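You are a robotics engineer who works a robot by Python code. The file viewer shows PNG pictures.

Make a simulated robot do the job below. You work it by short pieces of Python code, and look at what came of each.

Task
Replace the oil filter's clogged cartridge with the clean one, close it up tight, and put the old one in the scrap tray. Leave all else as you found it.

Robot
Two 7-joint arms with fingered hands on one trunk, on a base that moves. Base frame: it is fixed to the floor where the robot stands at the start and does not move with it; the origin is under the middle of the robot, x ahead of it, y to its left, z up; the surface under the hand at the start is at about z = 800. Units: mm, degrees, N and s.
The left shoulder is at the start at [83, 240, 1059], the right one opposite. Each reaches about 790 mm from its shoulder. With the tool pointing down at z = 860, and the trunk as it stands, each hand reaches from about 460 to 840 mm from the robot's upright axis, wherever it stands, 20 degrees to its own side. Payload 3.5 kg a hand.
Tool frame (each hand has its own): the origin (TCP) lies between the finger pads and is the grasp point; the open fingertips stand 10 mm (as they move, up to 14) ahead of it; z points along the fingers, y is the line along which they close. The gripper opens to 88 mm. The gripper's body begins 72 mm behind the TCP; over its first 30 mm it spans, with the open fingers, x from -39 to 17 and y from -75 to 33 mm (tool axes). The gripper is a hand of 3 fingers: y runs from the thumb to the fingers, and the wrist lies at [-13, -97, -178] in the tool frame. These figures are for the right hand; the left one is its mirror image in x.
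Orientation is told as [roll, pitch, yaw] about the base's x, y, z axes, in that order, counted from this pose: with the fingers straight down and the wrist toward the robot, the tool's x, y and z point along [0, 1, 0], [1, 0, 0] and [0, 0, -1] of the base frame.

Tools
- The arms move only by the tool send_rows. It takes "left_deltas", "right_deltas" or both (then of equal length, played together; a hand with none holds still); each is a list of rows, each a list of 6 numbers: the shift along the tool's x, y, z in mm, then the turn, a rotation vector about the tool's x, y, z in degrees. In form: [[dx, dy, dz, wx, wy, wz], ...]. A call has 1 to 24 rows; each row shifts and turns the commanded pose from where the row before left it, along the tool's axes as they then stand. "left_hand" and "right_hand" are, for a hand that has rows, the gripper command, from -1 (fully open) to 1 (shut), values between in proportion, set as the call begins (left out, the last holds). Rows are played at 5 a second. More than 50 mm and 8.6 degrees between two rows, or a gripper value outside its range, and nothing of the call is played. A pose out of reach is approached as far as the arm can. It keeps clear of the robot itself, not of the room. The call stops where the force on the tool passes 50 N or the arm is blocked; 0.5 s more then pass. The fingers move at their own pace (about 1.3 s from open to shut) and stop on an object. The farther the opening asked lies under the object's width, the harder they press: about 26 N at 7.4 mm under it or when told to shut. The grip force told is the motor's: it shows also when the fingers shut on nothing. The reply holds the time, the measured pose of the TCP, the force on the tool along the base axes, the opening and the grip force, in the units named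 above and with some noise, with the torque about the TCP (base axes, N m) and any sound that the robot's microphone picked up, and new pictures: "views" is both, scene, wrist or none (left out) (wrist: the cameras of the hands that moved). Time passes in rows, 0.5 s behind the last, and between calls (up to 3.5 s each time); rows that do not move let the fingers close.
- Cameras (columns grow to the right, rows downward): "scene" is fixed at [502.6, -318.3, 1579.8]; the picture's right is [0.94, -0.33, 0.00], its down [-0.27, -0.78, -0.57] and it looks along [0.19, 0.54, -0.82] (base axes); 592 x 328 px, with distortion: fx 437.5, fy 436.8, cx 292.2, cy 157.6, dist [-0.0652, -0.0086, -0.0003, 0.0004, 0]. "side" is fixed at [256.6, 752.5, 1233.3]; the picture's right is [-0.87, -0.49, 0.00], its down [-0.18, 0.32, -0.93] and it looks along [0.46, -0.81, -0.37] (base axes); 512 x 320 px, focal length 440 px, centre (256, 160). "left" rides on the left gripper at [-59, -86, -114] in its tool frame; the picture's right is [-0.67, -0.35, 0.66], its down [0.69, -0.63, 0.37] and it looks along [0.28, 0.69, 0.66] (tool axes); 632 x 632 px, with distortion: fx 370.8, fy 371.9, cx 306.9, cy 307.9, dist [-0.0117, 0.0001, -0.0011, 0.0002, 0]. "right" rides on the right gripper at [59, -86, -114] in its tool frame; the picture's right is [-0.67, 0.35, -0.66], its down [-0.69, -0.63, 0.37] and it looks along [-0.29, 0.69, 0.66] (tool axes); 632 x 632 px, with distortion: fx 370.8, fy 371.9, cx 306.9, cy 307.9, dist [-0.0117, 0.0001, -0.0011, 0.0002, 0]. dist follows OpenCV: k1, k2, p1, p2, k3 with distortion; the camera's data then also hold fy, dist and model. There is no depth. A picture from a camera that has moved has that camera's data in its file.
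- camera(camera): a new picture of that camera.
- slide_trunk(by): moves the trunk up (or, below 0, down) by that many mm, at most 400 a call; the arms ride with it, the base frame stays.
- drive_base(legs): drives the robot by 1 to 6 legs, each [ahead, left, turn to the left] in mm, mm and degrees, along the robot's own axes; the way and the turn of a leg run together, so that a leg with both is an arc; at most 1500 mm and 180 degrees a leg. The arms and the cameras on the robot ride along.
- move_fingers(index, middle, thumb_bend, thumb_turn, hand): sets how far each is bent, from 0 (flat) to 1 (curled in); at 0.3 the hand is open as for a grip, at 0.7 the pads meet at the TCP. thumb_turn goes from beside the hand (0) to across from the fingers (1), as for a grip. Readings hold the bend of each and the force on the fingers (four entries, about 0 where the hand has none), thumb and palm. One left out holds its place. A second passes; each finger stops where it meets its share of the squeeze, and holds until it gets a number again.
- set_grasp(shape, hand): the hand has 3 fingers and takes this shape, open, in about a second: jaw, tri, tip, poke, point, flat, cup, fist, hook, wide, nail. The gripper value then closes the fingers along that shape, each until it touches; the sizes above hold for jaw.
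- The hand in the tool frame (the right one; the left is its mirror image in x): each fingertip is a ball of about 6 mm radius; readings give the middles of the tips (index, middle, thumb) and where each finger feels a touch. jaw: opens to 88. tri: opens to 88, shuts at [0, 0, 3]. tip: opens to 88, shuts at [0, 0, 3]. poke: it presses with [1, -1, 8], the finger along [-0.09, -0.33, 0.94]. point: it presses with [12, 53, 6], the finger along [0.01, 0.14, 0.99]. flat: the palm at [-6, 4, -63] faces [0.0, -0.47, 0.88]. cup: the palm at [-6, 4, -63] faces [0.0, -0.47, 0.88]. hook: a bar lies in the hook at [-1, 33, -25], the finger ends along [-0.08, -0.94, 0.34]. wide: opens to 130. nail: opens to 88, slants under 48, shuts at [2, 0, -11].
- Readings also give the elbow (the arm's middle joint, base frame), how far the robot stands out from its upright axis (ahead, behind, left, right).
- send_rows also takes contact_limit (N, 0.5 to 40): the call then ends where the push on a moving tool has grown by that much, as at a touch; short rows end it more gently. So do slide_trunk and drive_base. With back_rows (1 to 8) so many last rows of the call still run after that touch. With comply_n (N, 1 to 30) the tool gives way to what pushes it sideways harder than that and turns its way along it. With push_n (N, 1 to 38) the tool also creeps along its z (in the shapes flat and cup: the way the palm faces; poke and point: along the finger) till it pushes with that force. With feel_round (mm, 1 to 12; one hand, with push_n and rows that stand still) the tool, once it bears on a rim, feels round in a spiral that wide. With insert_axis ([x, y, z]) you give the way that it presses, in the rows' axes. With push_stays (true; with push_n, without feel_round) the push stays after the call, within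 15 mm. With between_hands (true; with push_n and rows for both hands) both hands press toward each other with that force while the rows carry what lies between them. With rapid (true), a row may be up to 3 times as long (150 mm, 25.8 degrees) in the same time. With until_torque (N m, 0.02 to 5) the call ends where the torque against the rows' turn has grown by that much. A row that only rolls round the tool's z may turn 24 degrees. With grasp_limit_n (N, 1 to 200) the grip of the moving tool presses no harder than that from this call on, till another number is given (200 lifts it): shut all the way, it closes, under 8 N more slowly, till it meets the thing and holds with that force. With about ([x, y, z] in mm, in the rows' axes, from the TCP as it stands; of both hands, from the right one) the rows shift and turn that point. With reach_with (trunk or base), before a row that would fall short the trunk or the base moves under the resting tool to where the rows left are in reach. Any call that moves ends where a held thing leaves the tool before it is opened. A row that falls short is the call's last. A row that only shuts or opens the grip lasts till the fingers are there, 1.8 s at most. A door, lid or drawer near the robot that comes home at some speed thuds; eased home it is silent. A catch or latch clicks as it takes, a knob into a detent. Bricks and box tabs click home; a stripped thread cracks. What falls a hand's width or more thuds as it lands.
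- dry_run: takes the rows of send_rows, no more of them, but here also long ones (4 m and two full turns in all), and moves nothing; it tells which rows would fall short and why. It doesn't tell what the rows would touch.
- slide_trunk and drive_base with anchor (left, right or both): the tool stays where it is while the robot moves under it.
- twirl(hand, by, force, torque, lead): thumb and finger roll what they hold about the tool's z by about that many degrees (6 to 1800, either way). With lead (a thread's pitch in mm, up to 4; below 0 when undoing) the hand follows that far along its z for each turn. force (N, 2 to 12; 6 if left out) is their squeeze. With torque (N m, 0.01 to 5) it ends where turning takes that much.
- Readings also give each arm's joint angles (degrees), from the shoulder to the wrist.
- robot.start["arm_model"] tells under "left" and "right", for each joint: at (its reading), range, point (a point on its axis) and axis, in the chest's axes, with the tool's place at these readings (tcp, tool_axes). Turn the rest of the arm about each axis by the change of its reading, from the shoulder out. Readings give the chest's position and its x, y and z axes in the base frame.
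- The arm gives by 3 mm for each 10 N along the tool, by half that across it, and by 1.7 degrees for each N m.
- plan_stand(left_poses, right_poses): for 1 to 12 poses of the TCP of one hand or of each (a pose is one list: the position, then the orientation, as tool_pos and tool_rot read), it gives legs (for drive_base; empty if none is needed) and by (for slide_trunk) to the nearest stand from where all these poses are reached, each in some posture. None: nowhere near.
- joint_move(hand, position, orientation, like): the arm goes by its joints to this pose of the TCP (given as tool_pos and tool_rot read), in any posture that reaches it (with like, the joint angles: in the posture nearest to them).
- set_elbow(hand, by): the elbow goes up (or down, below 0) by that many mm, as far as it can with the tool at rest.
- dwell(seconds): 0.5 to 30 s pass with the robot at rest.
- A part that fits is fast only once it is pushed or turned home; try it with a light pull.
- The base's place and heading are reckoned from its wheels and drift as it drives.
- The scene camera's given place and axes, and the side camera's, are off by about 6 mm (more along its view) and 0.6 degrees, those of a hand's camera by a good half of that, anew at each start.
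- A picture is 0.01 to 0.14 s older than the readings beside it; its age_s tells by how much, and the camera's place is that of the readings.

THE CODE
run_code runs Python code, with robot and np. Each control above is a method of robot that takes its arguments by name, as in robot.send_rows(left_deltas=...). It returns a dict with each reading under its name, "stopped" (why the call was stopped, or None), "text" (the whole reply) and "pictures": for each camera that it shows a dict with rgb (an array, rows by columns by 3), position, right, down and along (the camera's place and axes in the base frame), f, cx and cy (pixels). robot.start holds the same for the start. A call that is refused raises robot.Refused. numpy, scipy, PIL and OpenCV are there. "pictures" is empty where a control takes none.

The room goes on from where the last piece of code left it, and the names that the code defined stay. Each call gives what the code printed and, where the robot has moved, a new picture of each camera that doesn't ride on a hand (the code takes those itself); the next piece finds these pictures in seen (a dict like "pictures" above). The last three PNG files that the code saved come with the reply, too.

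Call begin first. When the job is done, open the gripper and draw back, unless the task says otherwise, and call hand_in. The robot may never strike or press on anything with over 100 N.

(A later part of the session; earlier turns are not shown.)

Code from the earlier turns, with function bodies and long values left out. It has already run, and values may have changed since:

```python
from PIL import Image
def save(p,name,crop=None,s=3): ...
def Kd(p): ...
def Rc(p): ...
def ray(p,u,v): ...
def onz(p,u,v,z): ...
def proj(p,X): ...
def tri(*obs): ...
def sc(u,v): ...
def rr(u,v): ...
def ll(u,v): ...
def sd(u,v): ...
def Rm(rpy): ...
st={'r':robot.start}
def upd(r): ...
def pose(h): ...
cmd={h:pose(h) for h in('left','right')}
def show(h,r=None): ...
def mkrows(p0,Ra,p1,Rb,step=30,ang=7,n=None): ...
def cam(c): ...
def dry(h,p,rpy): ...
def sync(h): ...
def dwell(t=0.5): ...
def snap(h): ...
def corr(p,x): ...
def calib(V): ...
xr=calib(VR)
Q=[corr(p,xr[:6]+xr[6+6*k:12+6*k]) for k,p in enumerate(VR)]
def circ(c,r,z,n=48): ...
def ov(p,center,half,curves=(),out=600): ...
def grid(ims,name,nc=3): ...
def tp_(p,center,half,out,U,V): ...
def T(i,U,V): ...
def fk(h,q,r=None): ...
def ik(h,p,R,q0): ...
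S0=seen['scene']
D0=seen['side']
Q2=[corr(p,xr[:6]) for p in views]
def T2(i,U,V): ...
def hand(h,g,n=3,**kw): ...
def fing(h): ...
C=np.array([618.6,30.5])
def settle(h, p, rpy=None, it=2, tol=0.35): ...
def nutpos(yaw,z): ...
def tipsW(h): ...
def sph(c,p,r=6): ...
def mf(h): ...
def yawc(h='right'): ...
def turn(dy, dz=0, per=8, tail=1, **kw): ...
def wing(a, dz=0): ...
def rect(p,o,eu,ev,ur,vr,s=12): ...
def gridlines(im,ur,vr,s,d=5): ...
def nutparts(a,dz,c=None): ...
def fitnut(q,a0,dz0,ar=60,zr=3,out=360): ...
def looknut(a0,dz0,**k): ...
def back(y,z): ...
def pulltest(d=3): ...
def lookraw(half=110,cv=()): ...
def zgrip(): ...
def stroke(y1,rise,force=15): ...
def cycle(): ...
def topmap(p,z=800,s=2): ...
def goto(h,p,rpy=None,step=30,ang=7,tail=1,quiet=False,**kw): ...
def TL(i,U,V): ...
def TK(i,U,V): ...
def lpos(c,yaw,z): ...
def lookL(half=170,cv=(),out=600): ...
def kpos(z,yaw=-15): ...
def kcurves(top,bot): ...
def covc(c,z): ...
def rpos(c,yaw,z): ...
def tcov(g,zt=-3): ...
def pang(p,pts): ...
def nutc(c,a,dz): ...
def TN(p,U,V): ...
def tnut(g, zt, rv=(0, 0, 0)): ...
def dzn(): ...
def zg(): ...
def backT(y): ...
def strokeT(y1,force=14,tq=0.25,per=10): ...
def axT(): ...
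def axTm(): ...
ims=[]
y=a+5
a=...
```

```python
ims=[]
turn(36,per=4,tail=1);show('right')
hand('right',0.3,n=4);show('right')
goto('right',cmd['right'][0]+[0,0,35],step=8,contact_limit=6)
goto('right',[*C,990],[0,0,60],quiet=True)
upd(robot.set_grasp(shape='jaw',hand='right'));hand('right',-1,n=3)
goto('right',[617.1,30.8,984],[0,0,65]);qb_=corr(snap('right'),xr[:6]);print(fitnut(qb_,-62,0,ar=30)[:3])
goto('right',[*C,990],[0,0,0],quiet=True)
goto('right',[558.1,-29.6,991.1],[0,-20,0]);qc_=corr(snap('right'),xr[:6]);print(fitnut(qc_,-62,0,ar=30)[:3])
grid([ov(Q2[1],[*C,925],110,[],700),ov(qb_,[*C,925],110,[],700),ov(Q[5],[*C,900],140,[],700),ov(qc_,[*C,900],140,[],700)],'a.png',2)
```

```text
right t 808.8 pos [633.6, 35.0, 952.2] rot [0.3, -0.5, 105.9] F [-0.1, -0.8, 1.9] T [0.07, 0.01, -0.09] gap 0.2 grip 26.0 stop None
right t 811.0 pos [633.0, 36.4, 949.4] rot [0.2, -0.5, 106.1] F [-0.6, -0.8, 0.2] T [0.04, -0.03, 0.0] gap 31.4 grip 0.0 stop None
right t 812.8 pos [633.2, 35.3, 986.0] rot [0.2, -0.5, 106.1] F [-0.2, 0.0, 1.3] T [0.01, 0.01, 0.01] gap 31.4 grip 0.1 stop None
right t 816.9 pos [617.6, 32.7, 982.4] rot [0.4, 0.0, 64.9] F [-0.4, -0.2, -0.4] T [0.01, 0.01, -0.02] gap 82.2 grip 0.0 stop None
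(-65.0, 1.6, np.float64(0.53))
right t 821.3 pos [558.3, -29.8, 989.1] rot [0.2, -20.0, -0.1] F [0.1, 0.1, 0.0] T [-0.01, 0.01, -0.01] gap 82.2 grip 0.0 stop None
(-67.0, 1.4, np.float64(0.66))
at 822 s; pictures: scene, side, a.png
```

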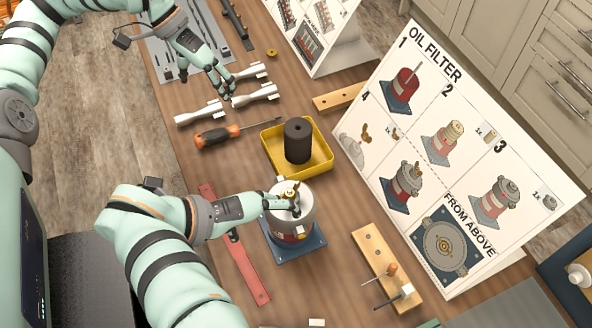

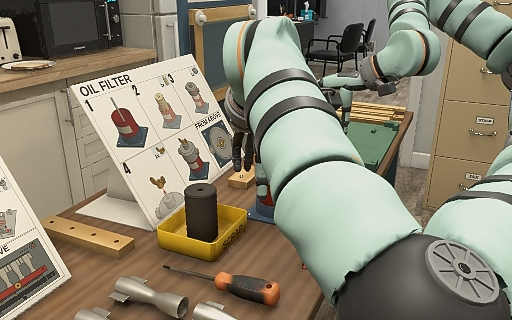

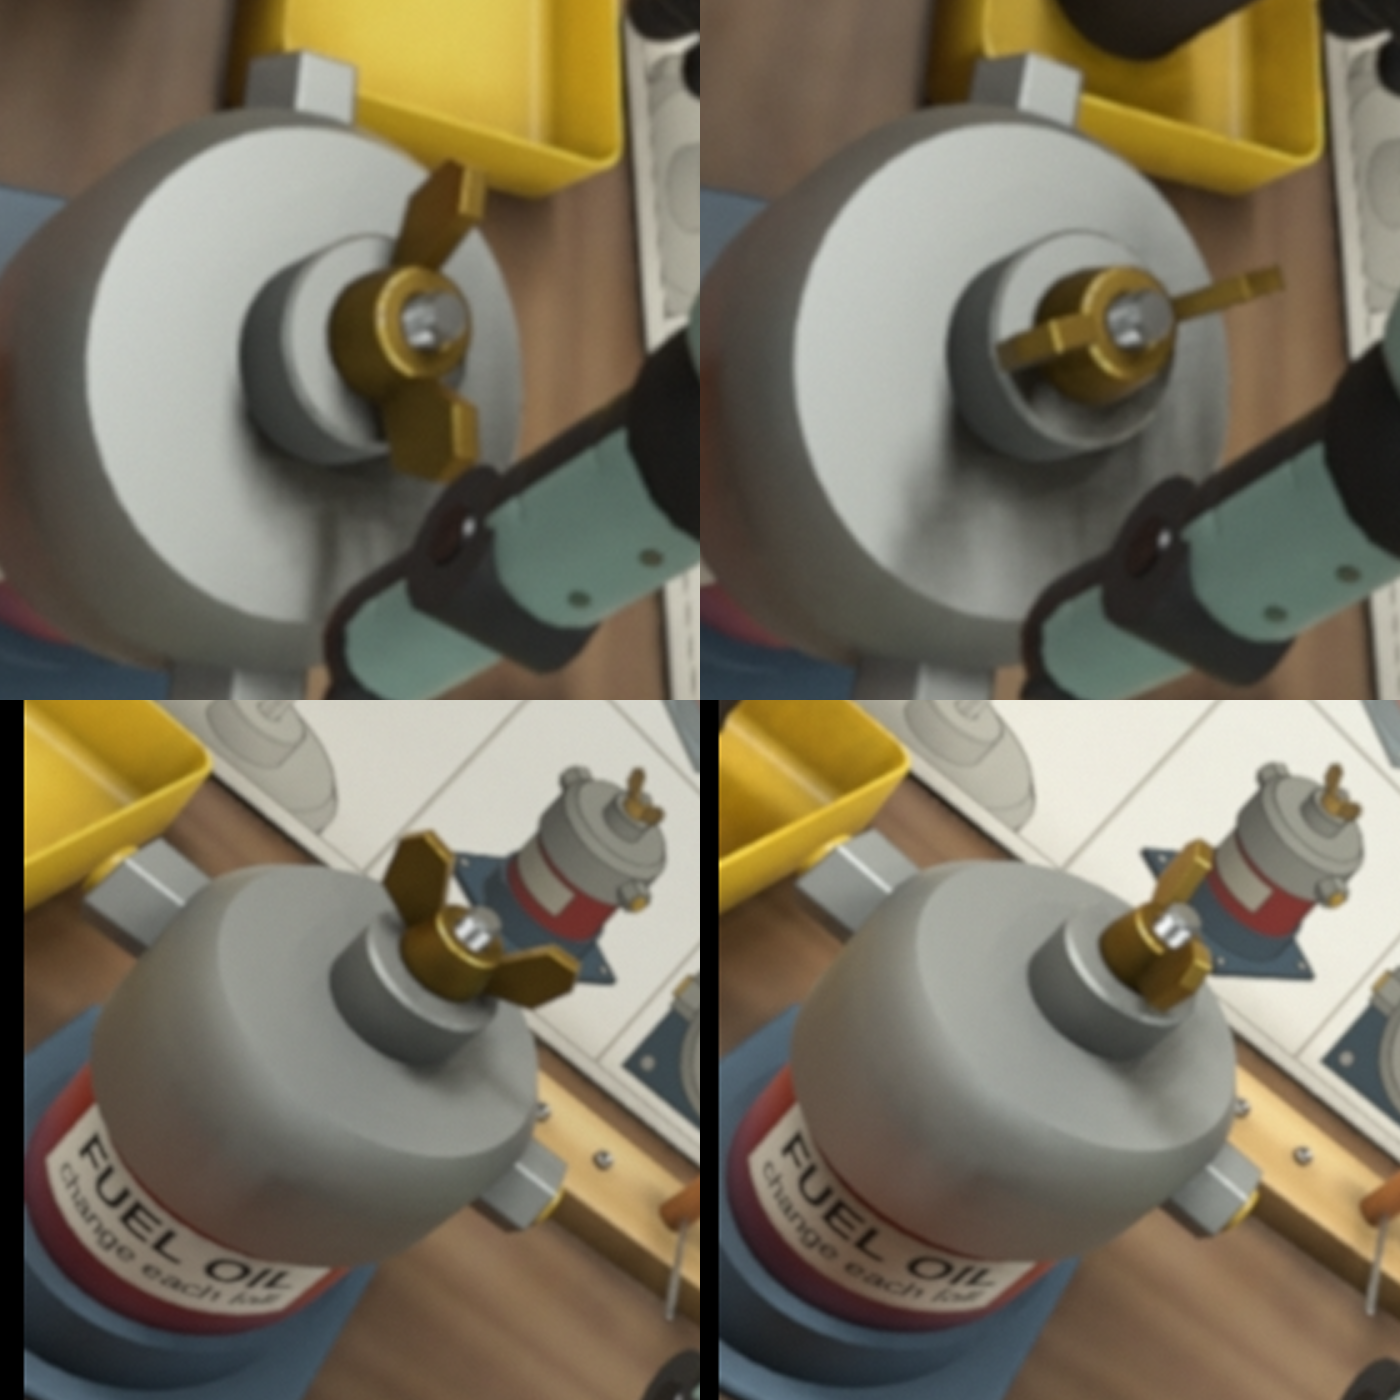

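```python
goto('right',[560,-100,1050],[0,0,0],step=25)
goto('right',[560,-230,1080],[0,0,0],step=25)
hand('left',-1,n=2)
goto('left',[560,360,1080],[0,0,-10],step=25)
r=upd(robot.drive_base(legs=[[-100,0,0]]));dwell(2);print(st['r']['text'])
S1=cam('scene');D1=cam('side')
Image.fromarray(np.vstack([S0['rgb'],S1['rgb']])).resize((1184,1312),Image.LANCZOS).save('a.png')
Image.fromarray(np.vstack([D0['rgb'],D1['rgb']])).resize((1024,1280),Image.LANCZOS).save('b.png')
Image.fromarray(np.clip(np.abs(S0['rgb'].astype(int)-S1['rgb'])*3,0,255).astype('u1')).resize((1184,656)).save('c.png')
```

```text
right t 823.1 pos [559.1, -98.7, 1048.9] rot [0.5, 0.1, 0.1] F [0.4, -0.2, -0.9] T [0.02, 0.03, 0.02] gap 82.2 grip 0.0 stop None
right t 825.4 pos [559.8, -228.8, 1078.1] rot [0.3, 0.2, 0.1] F [0.3, -0.1, -0.3] T [0.03, -0.03, 0.02] gap 82.2 grip 0.0 stop None
left t 832.6 pos [558.5, 358.7, 1080.5] rot [-0.4, 0.2, -9.8] F [-0.7, 0.1, 0.6] T [-0.02, 0.01, 0.04] gap 79.5 grip 0.1 stop None
time_s: 836.5
left_tool_pos: [457.8, 359.4, 1081.8]
left_tool_rot: [0.0, 0.1, -9.7]
left_ft_force: [0.2, -0.5, 0.3]
left_mean force: [0.06, 0.13, 0.0]
left_wrist_torque: [-0.03, 0.0, -0.04]
left_finger_gap: 79.5
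left_grip_force: 0.1
left_shape: jaw
left_bend: [0.31, 0.3, 0.37, 0.97]
left_finger forces: [0.0, 0.1, 0.0, 0.0, 0.0, 0.1]
left_fingertips: [[-4.9, 48.4, 3.4], [8.8, 49.8, 3.0], [-0.7, -49.8, 1.0]]
left_joint angles: [24.9, 103.8, 21.6, 113.7, 128.3, -94.3, 54.5]
left_elbow: [139.8, 529.0, 1142.1]
right_tool_pos: [459.8, -229.1, 1077.6]
right_tool_rot: [0.3, 0.2, 0.1]
right_ft_force: [-0.2, -0.5, -0.6]
right_mean force: [0.12, 0.12, 0.1]
right_wrist_torque: [-0.02, 0.01, 0.01]
right_finger_gap: 82.2
right_grip_force: 0.1
right_shape: jaw
right_bend: [0.3, 0.3, 0.34, 0.98]
right_finger forces: [0.1, 0.0, 0.1, 0.1, 0.1, 0.0]
right_fingertips: [[5.4, 49.2, 1.7], [-8.4, 50.6, 3.6], [-0.2, -50.6, 1.4]]
right_joint angles: [123.0, 93.4, -74.8, 128.2, 120.7, -97.5, 94.2]
right_elbow: [213.7, -484.5, 1199.2]
trunk travel left (down, up): [-150.0, 305.0]
robot x, y, heading: [0.7, -2.7, 0.0]
stands out: [524.0, 234.0, 597.0, 553.0]
chest position: [46.1, 0.6, 1066.6]
chest axes: [[0.9695, 0.0002, -0.2453], [-0.0003, 1.0, -0.0004], [0.2453, 0.0005, 0.9695]]
at 837 s; pictures: scene, side, a.png, b.png, c.png
```

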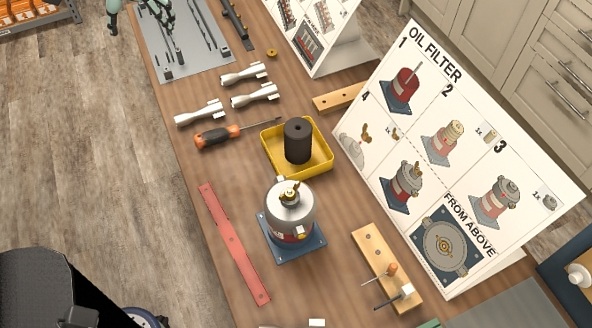

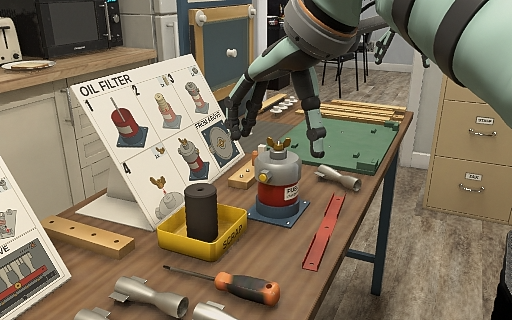

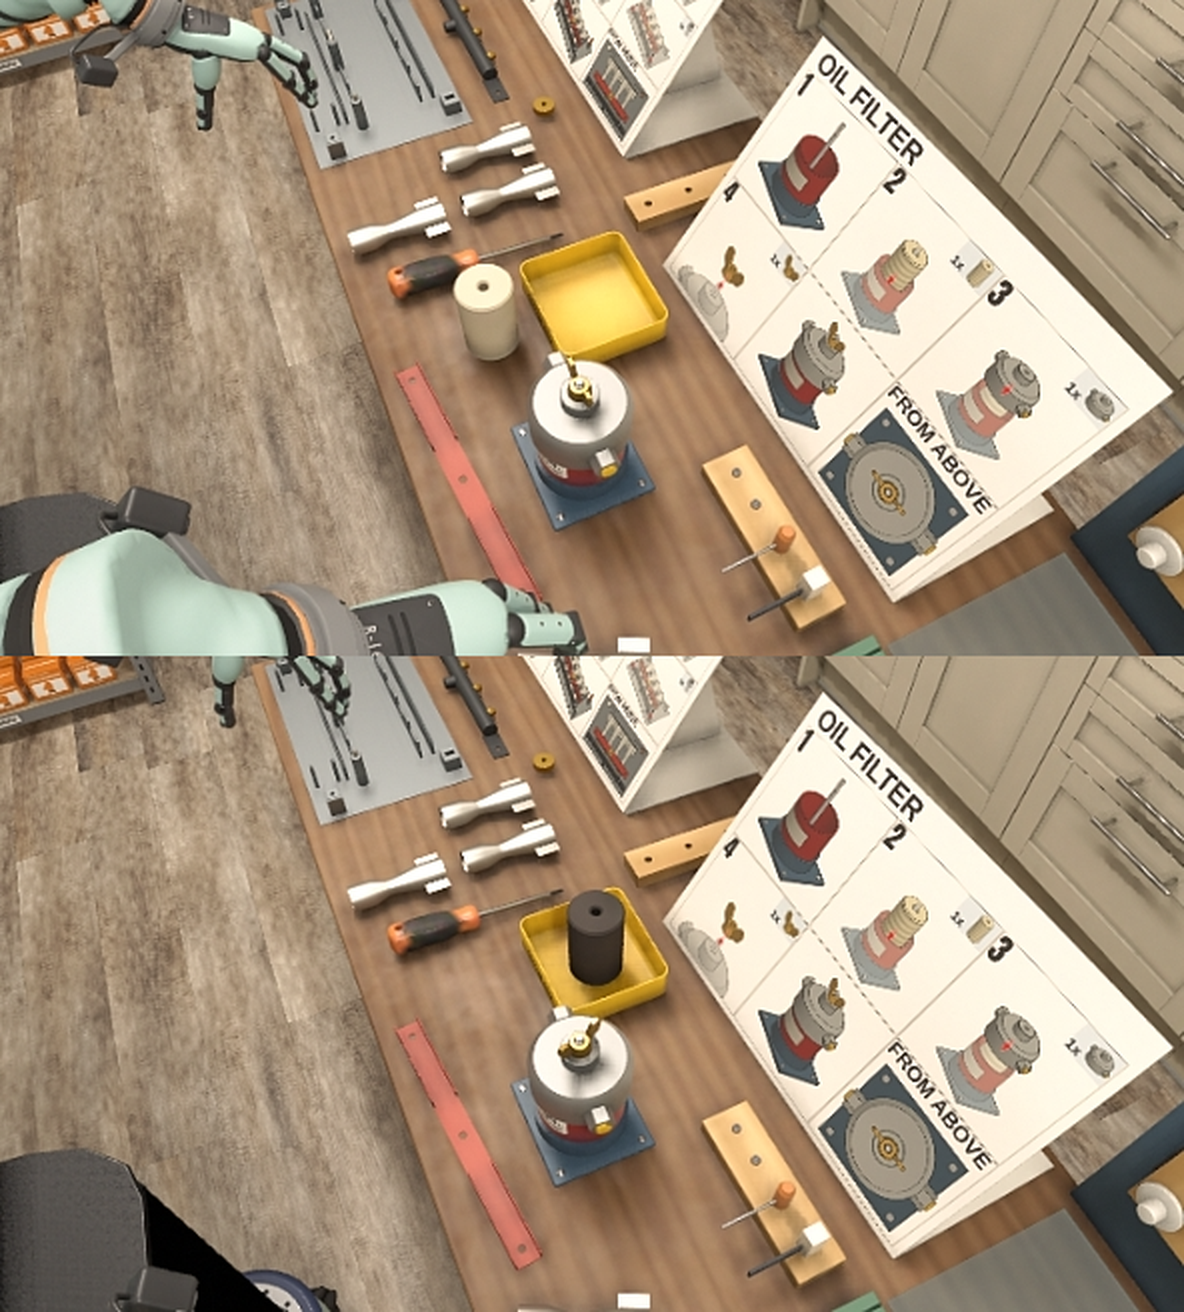

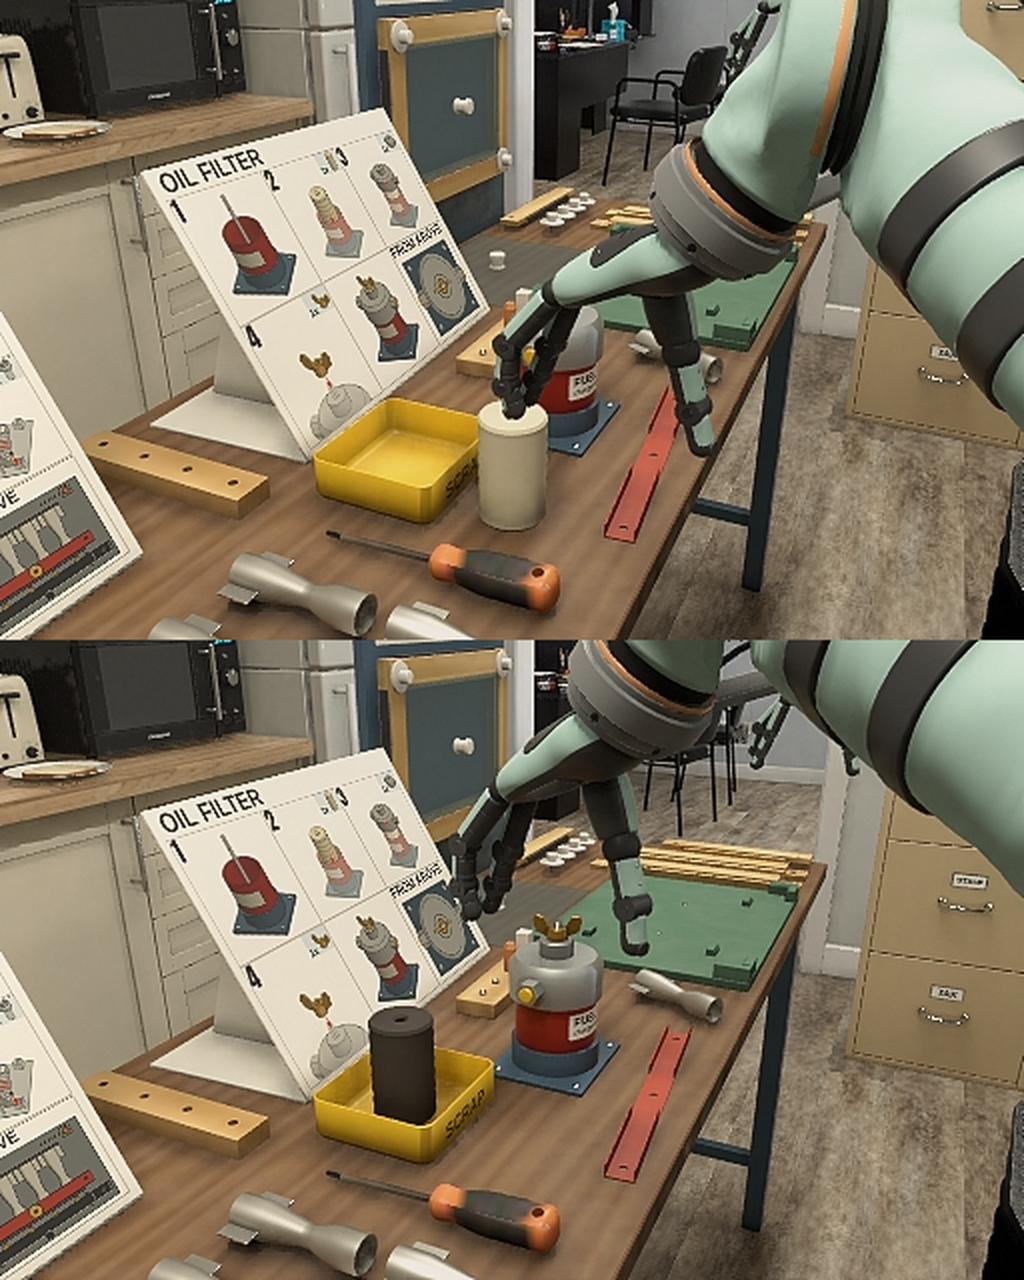

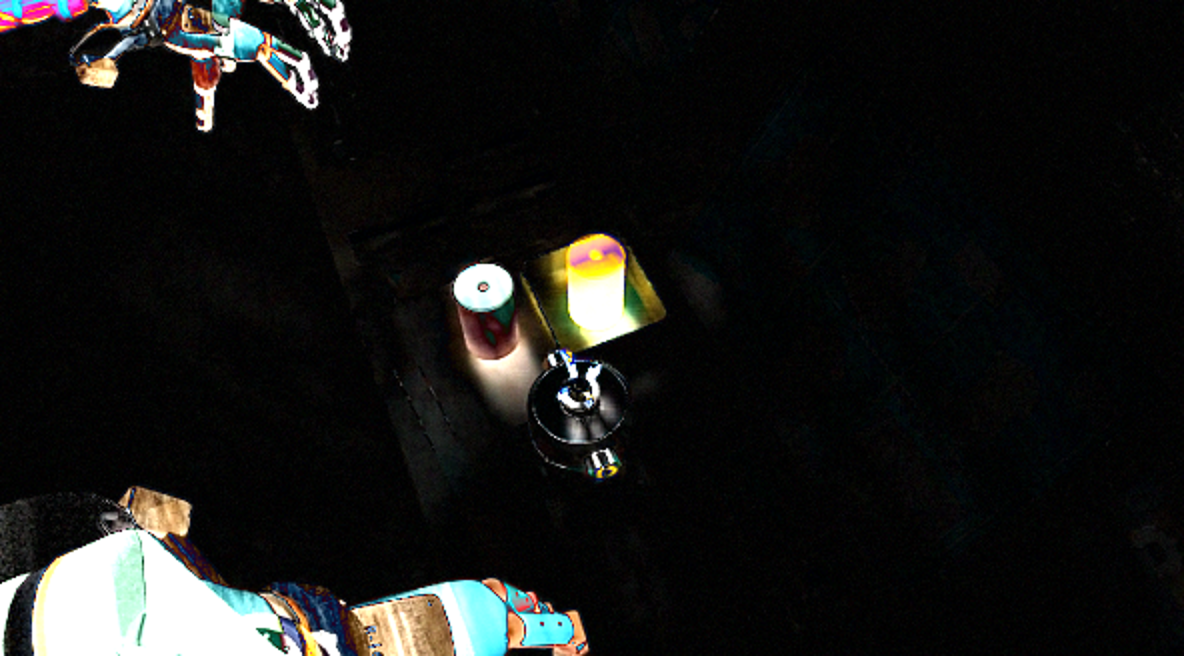

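Request:
hand_in()

```text
Handed in.
```

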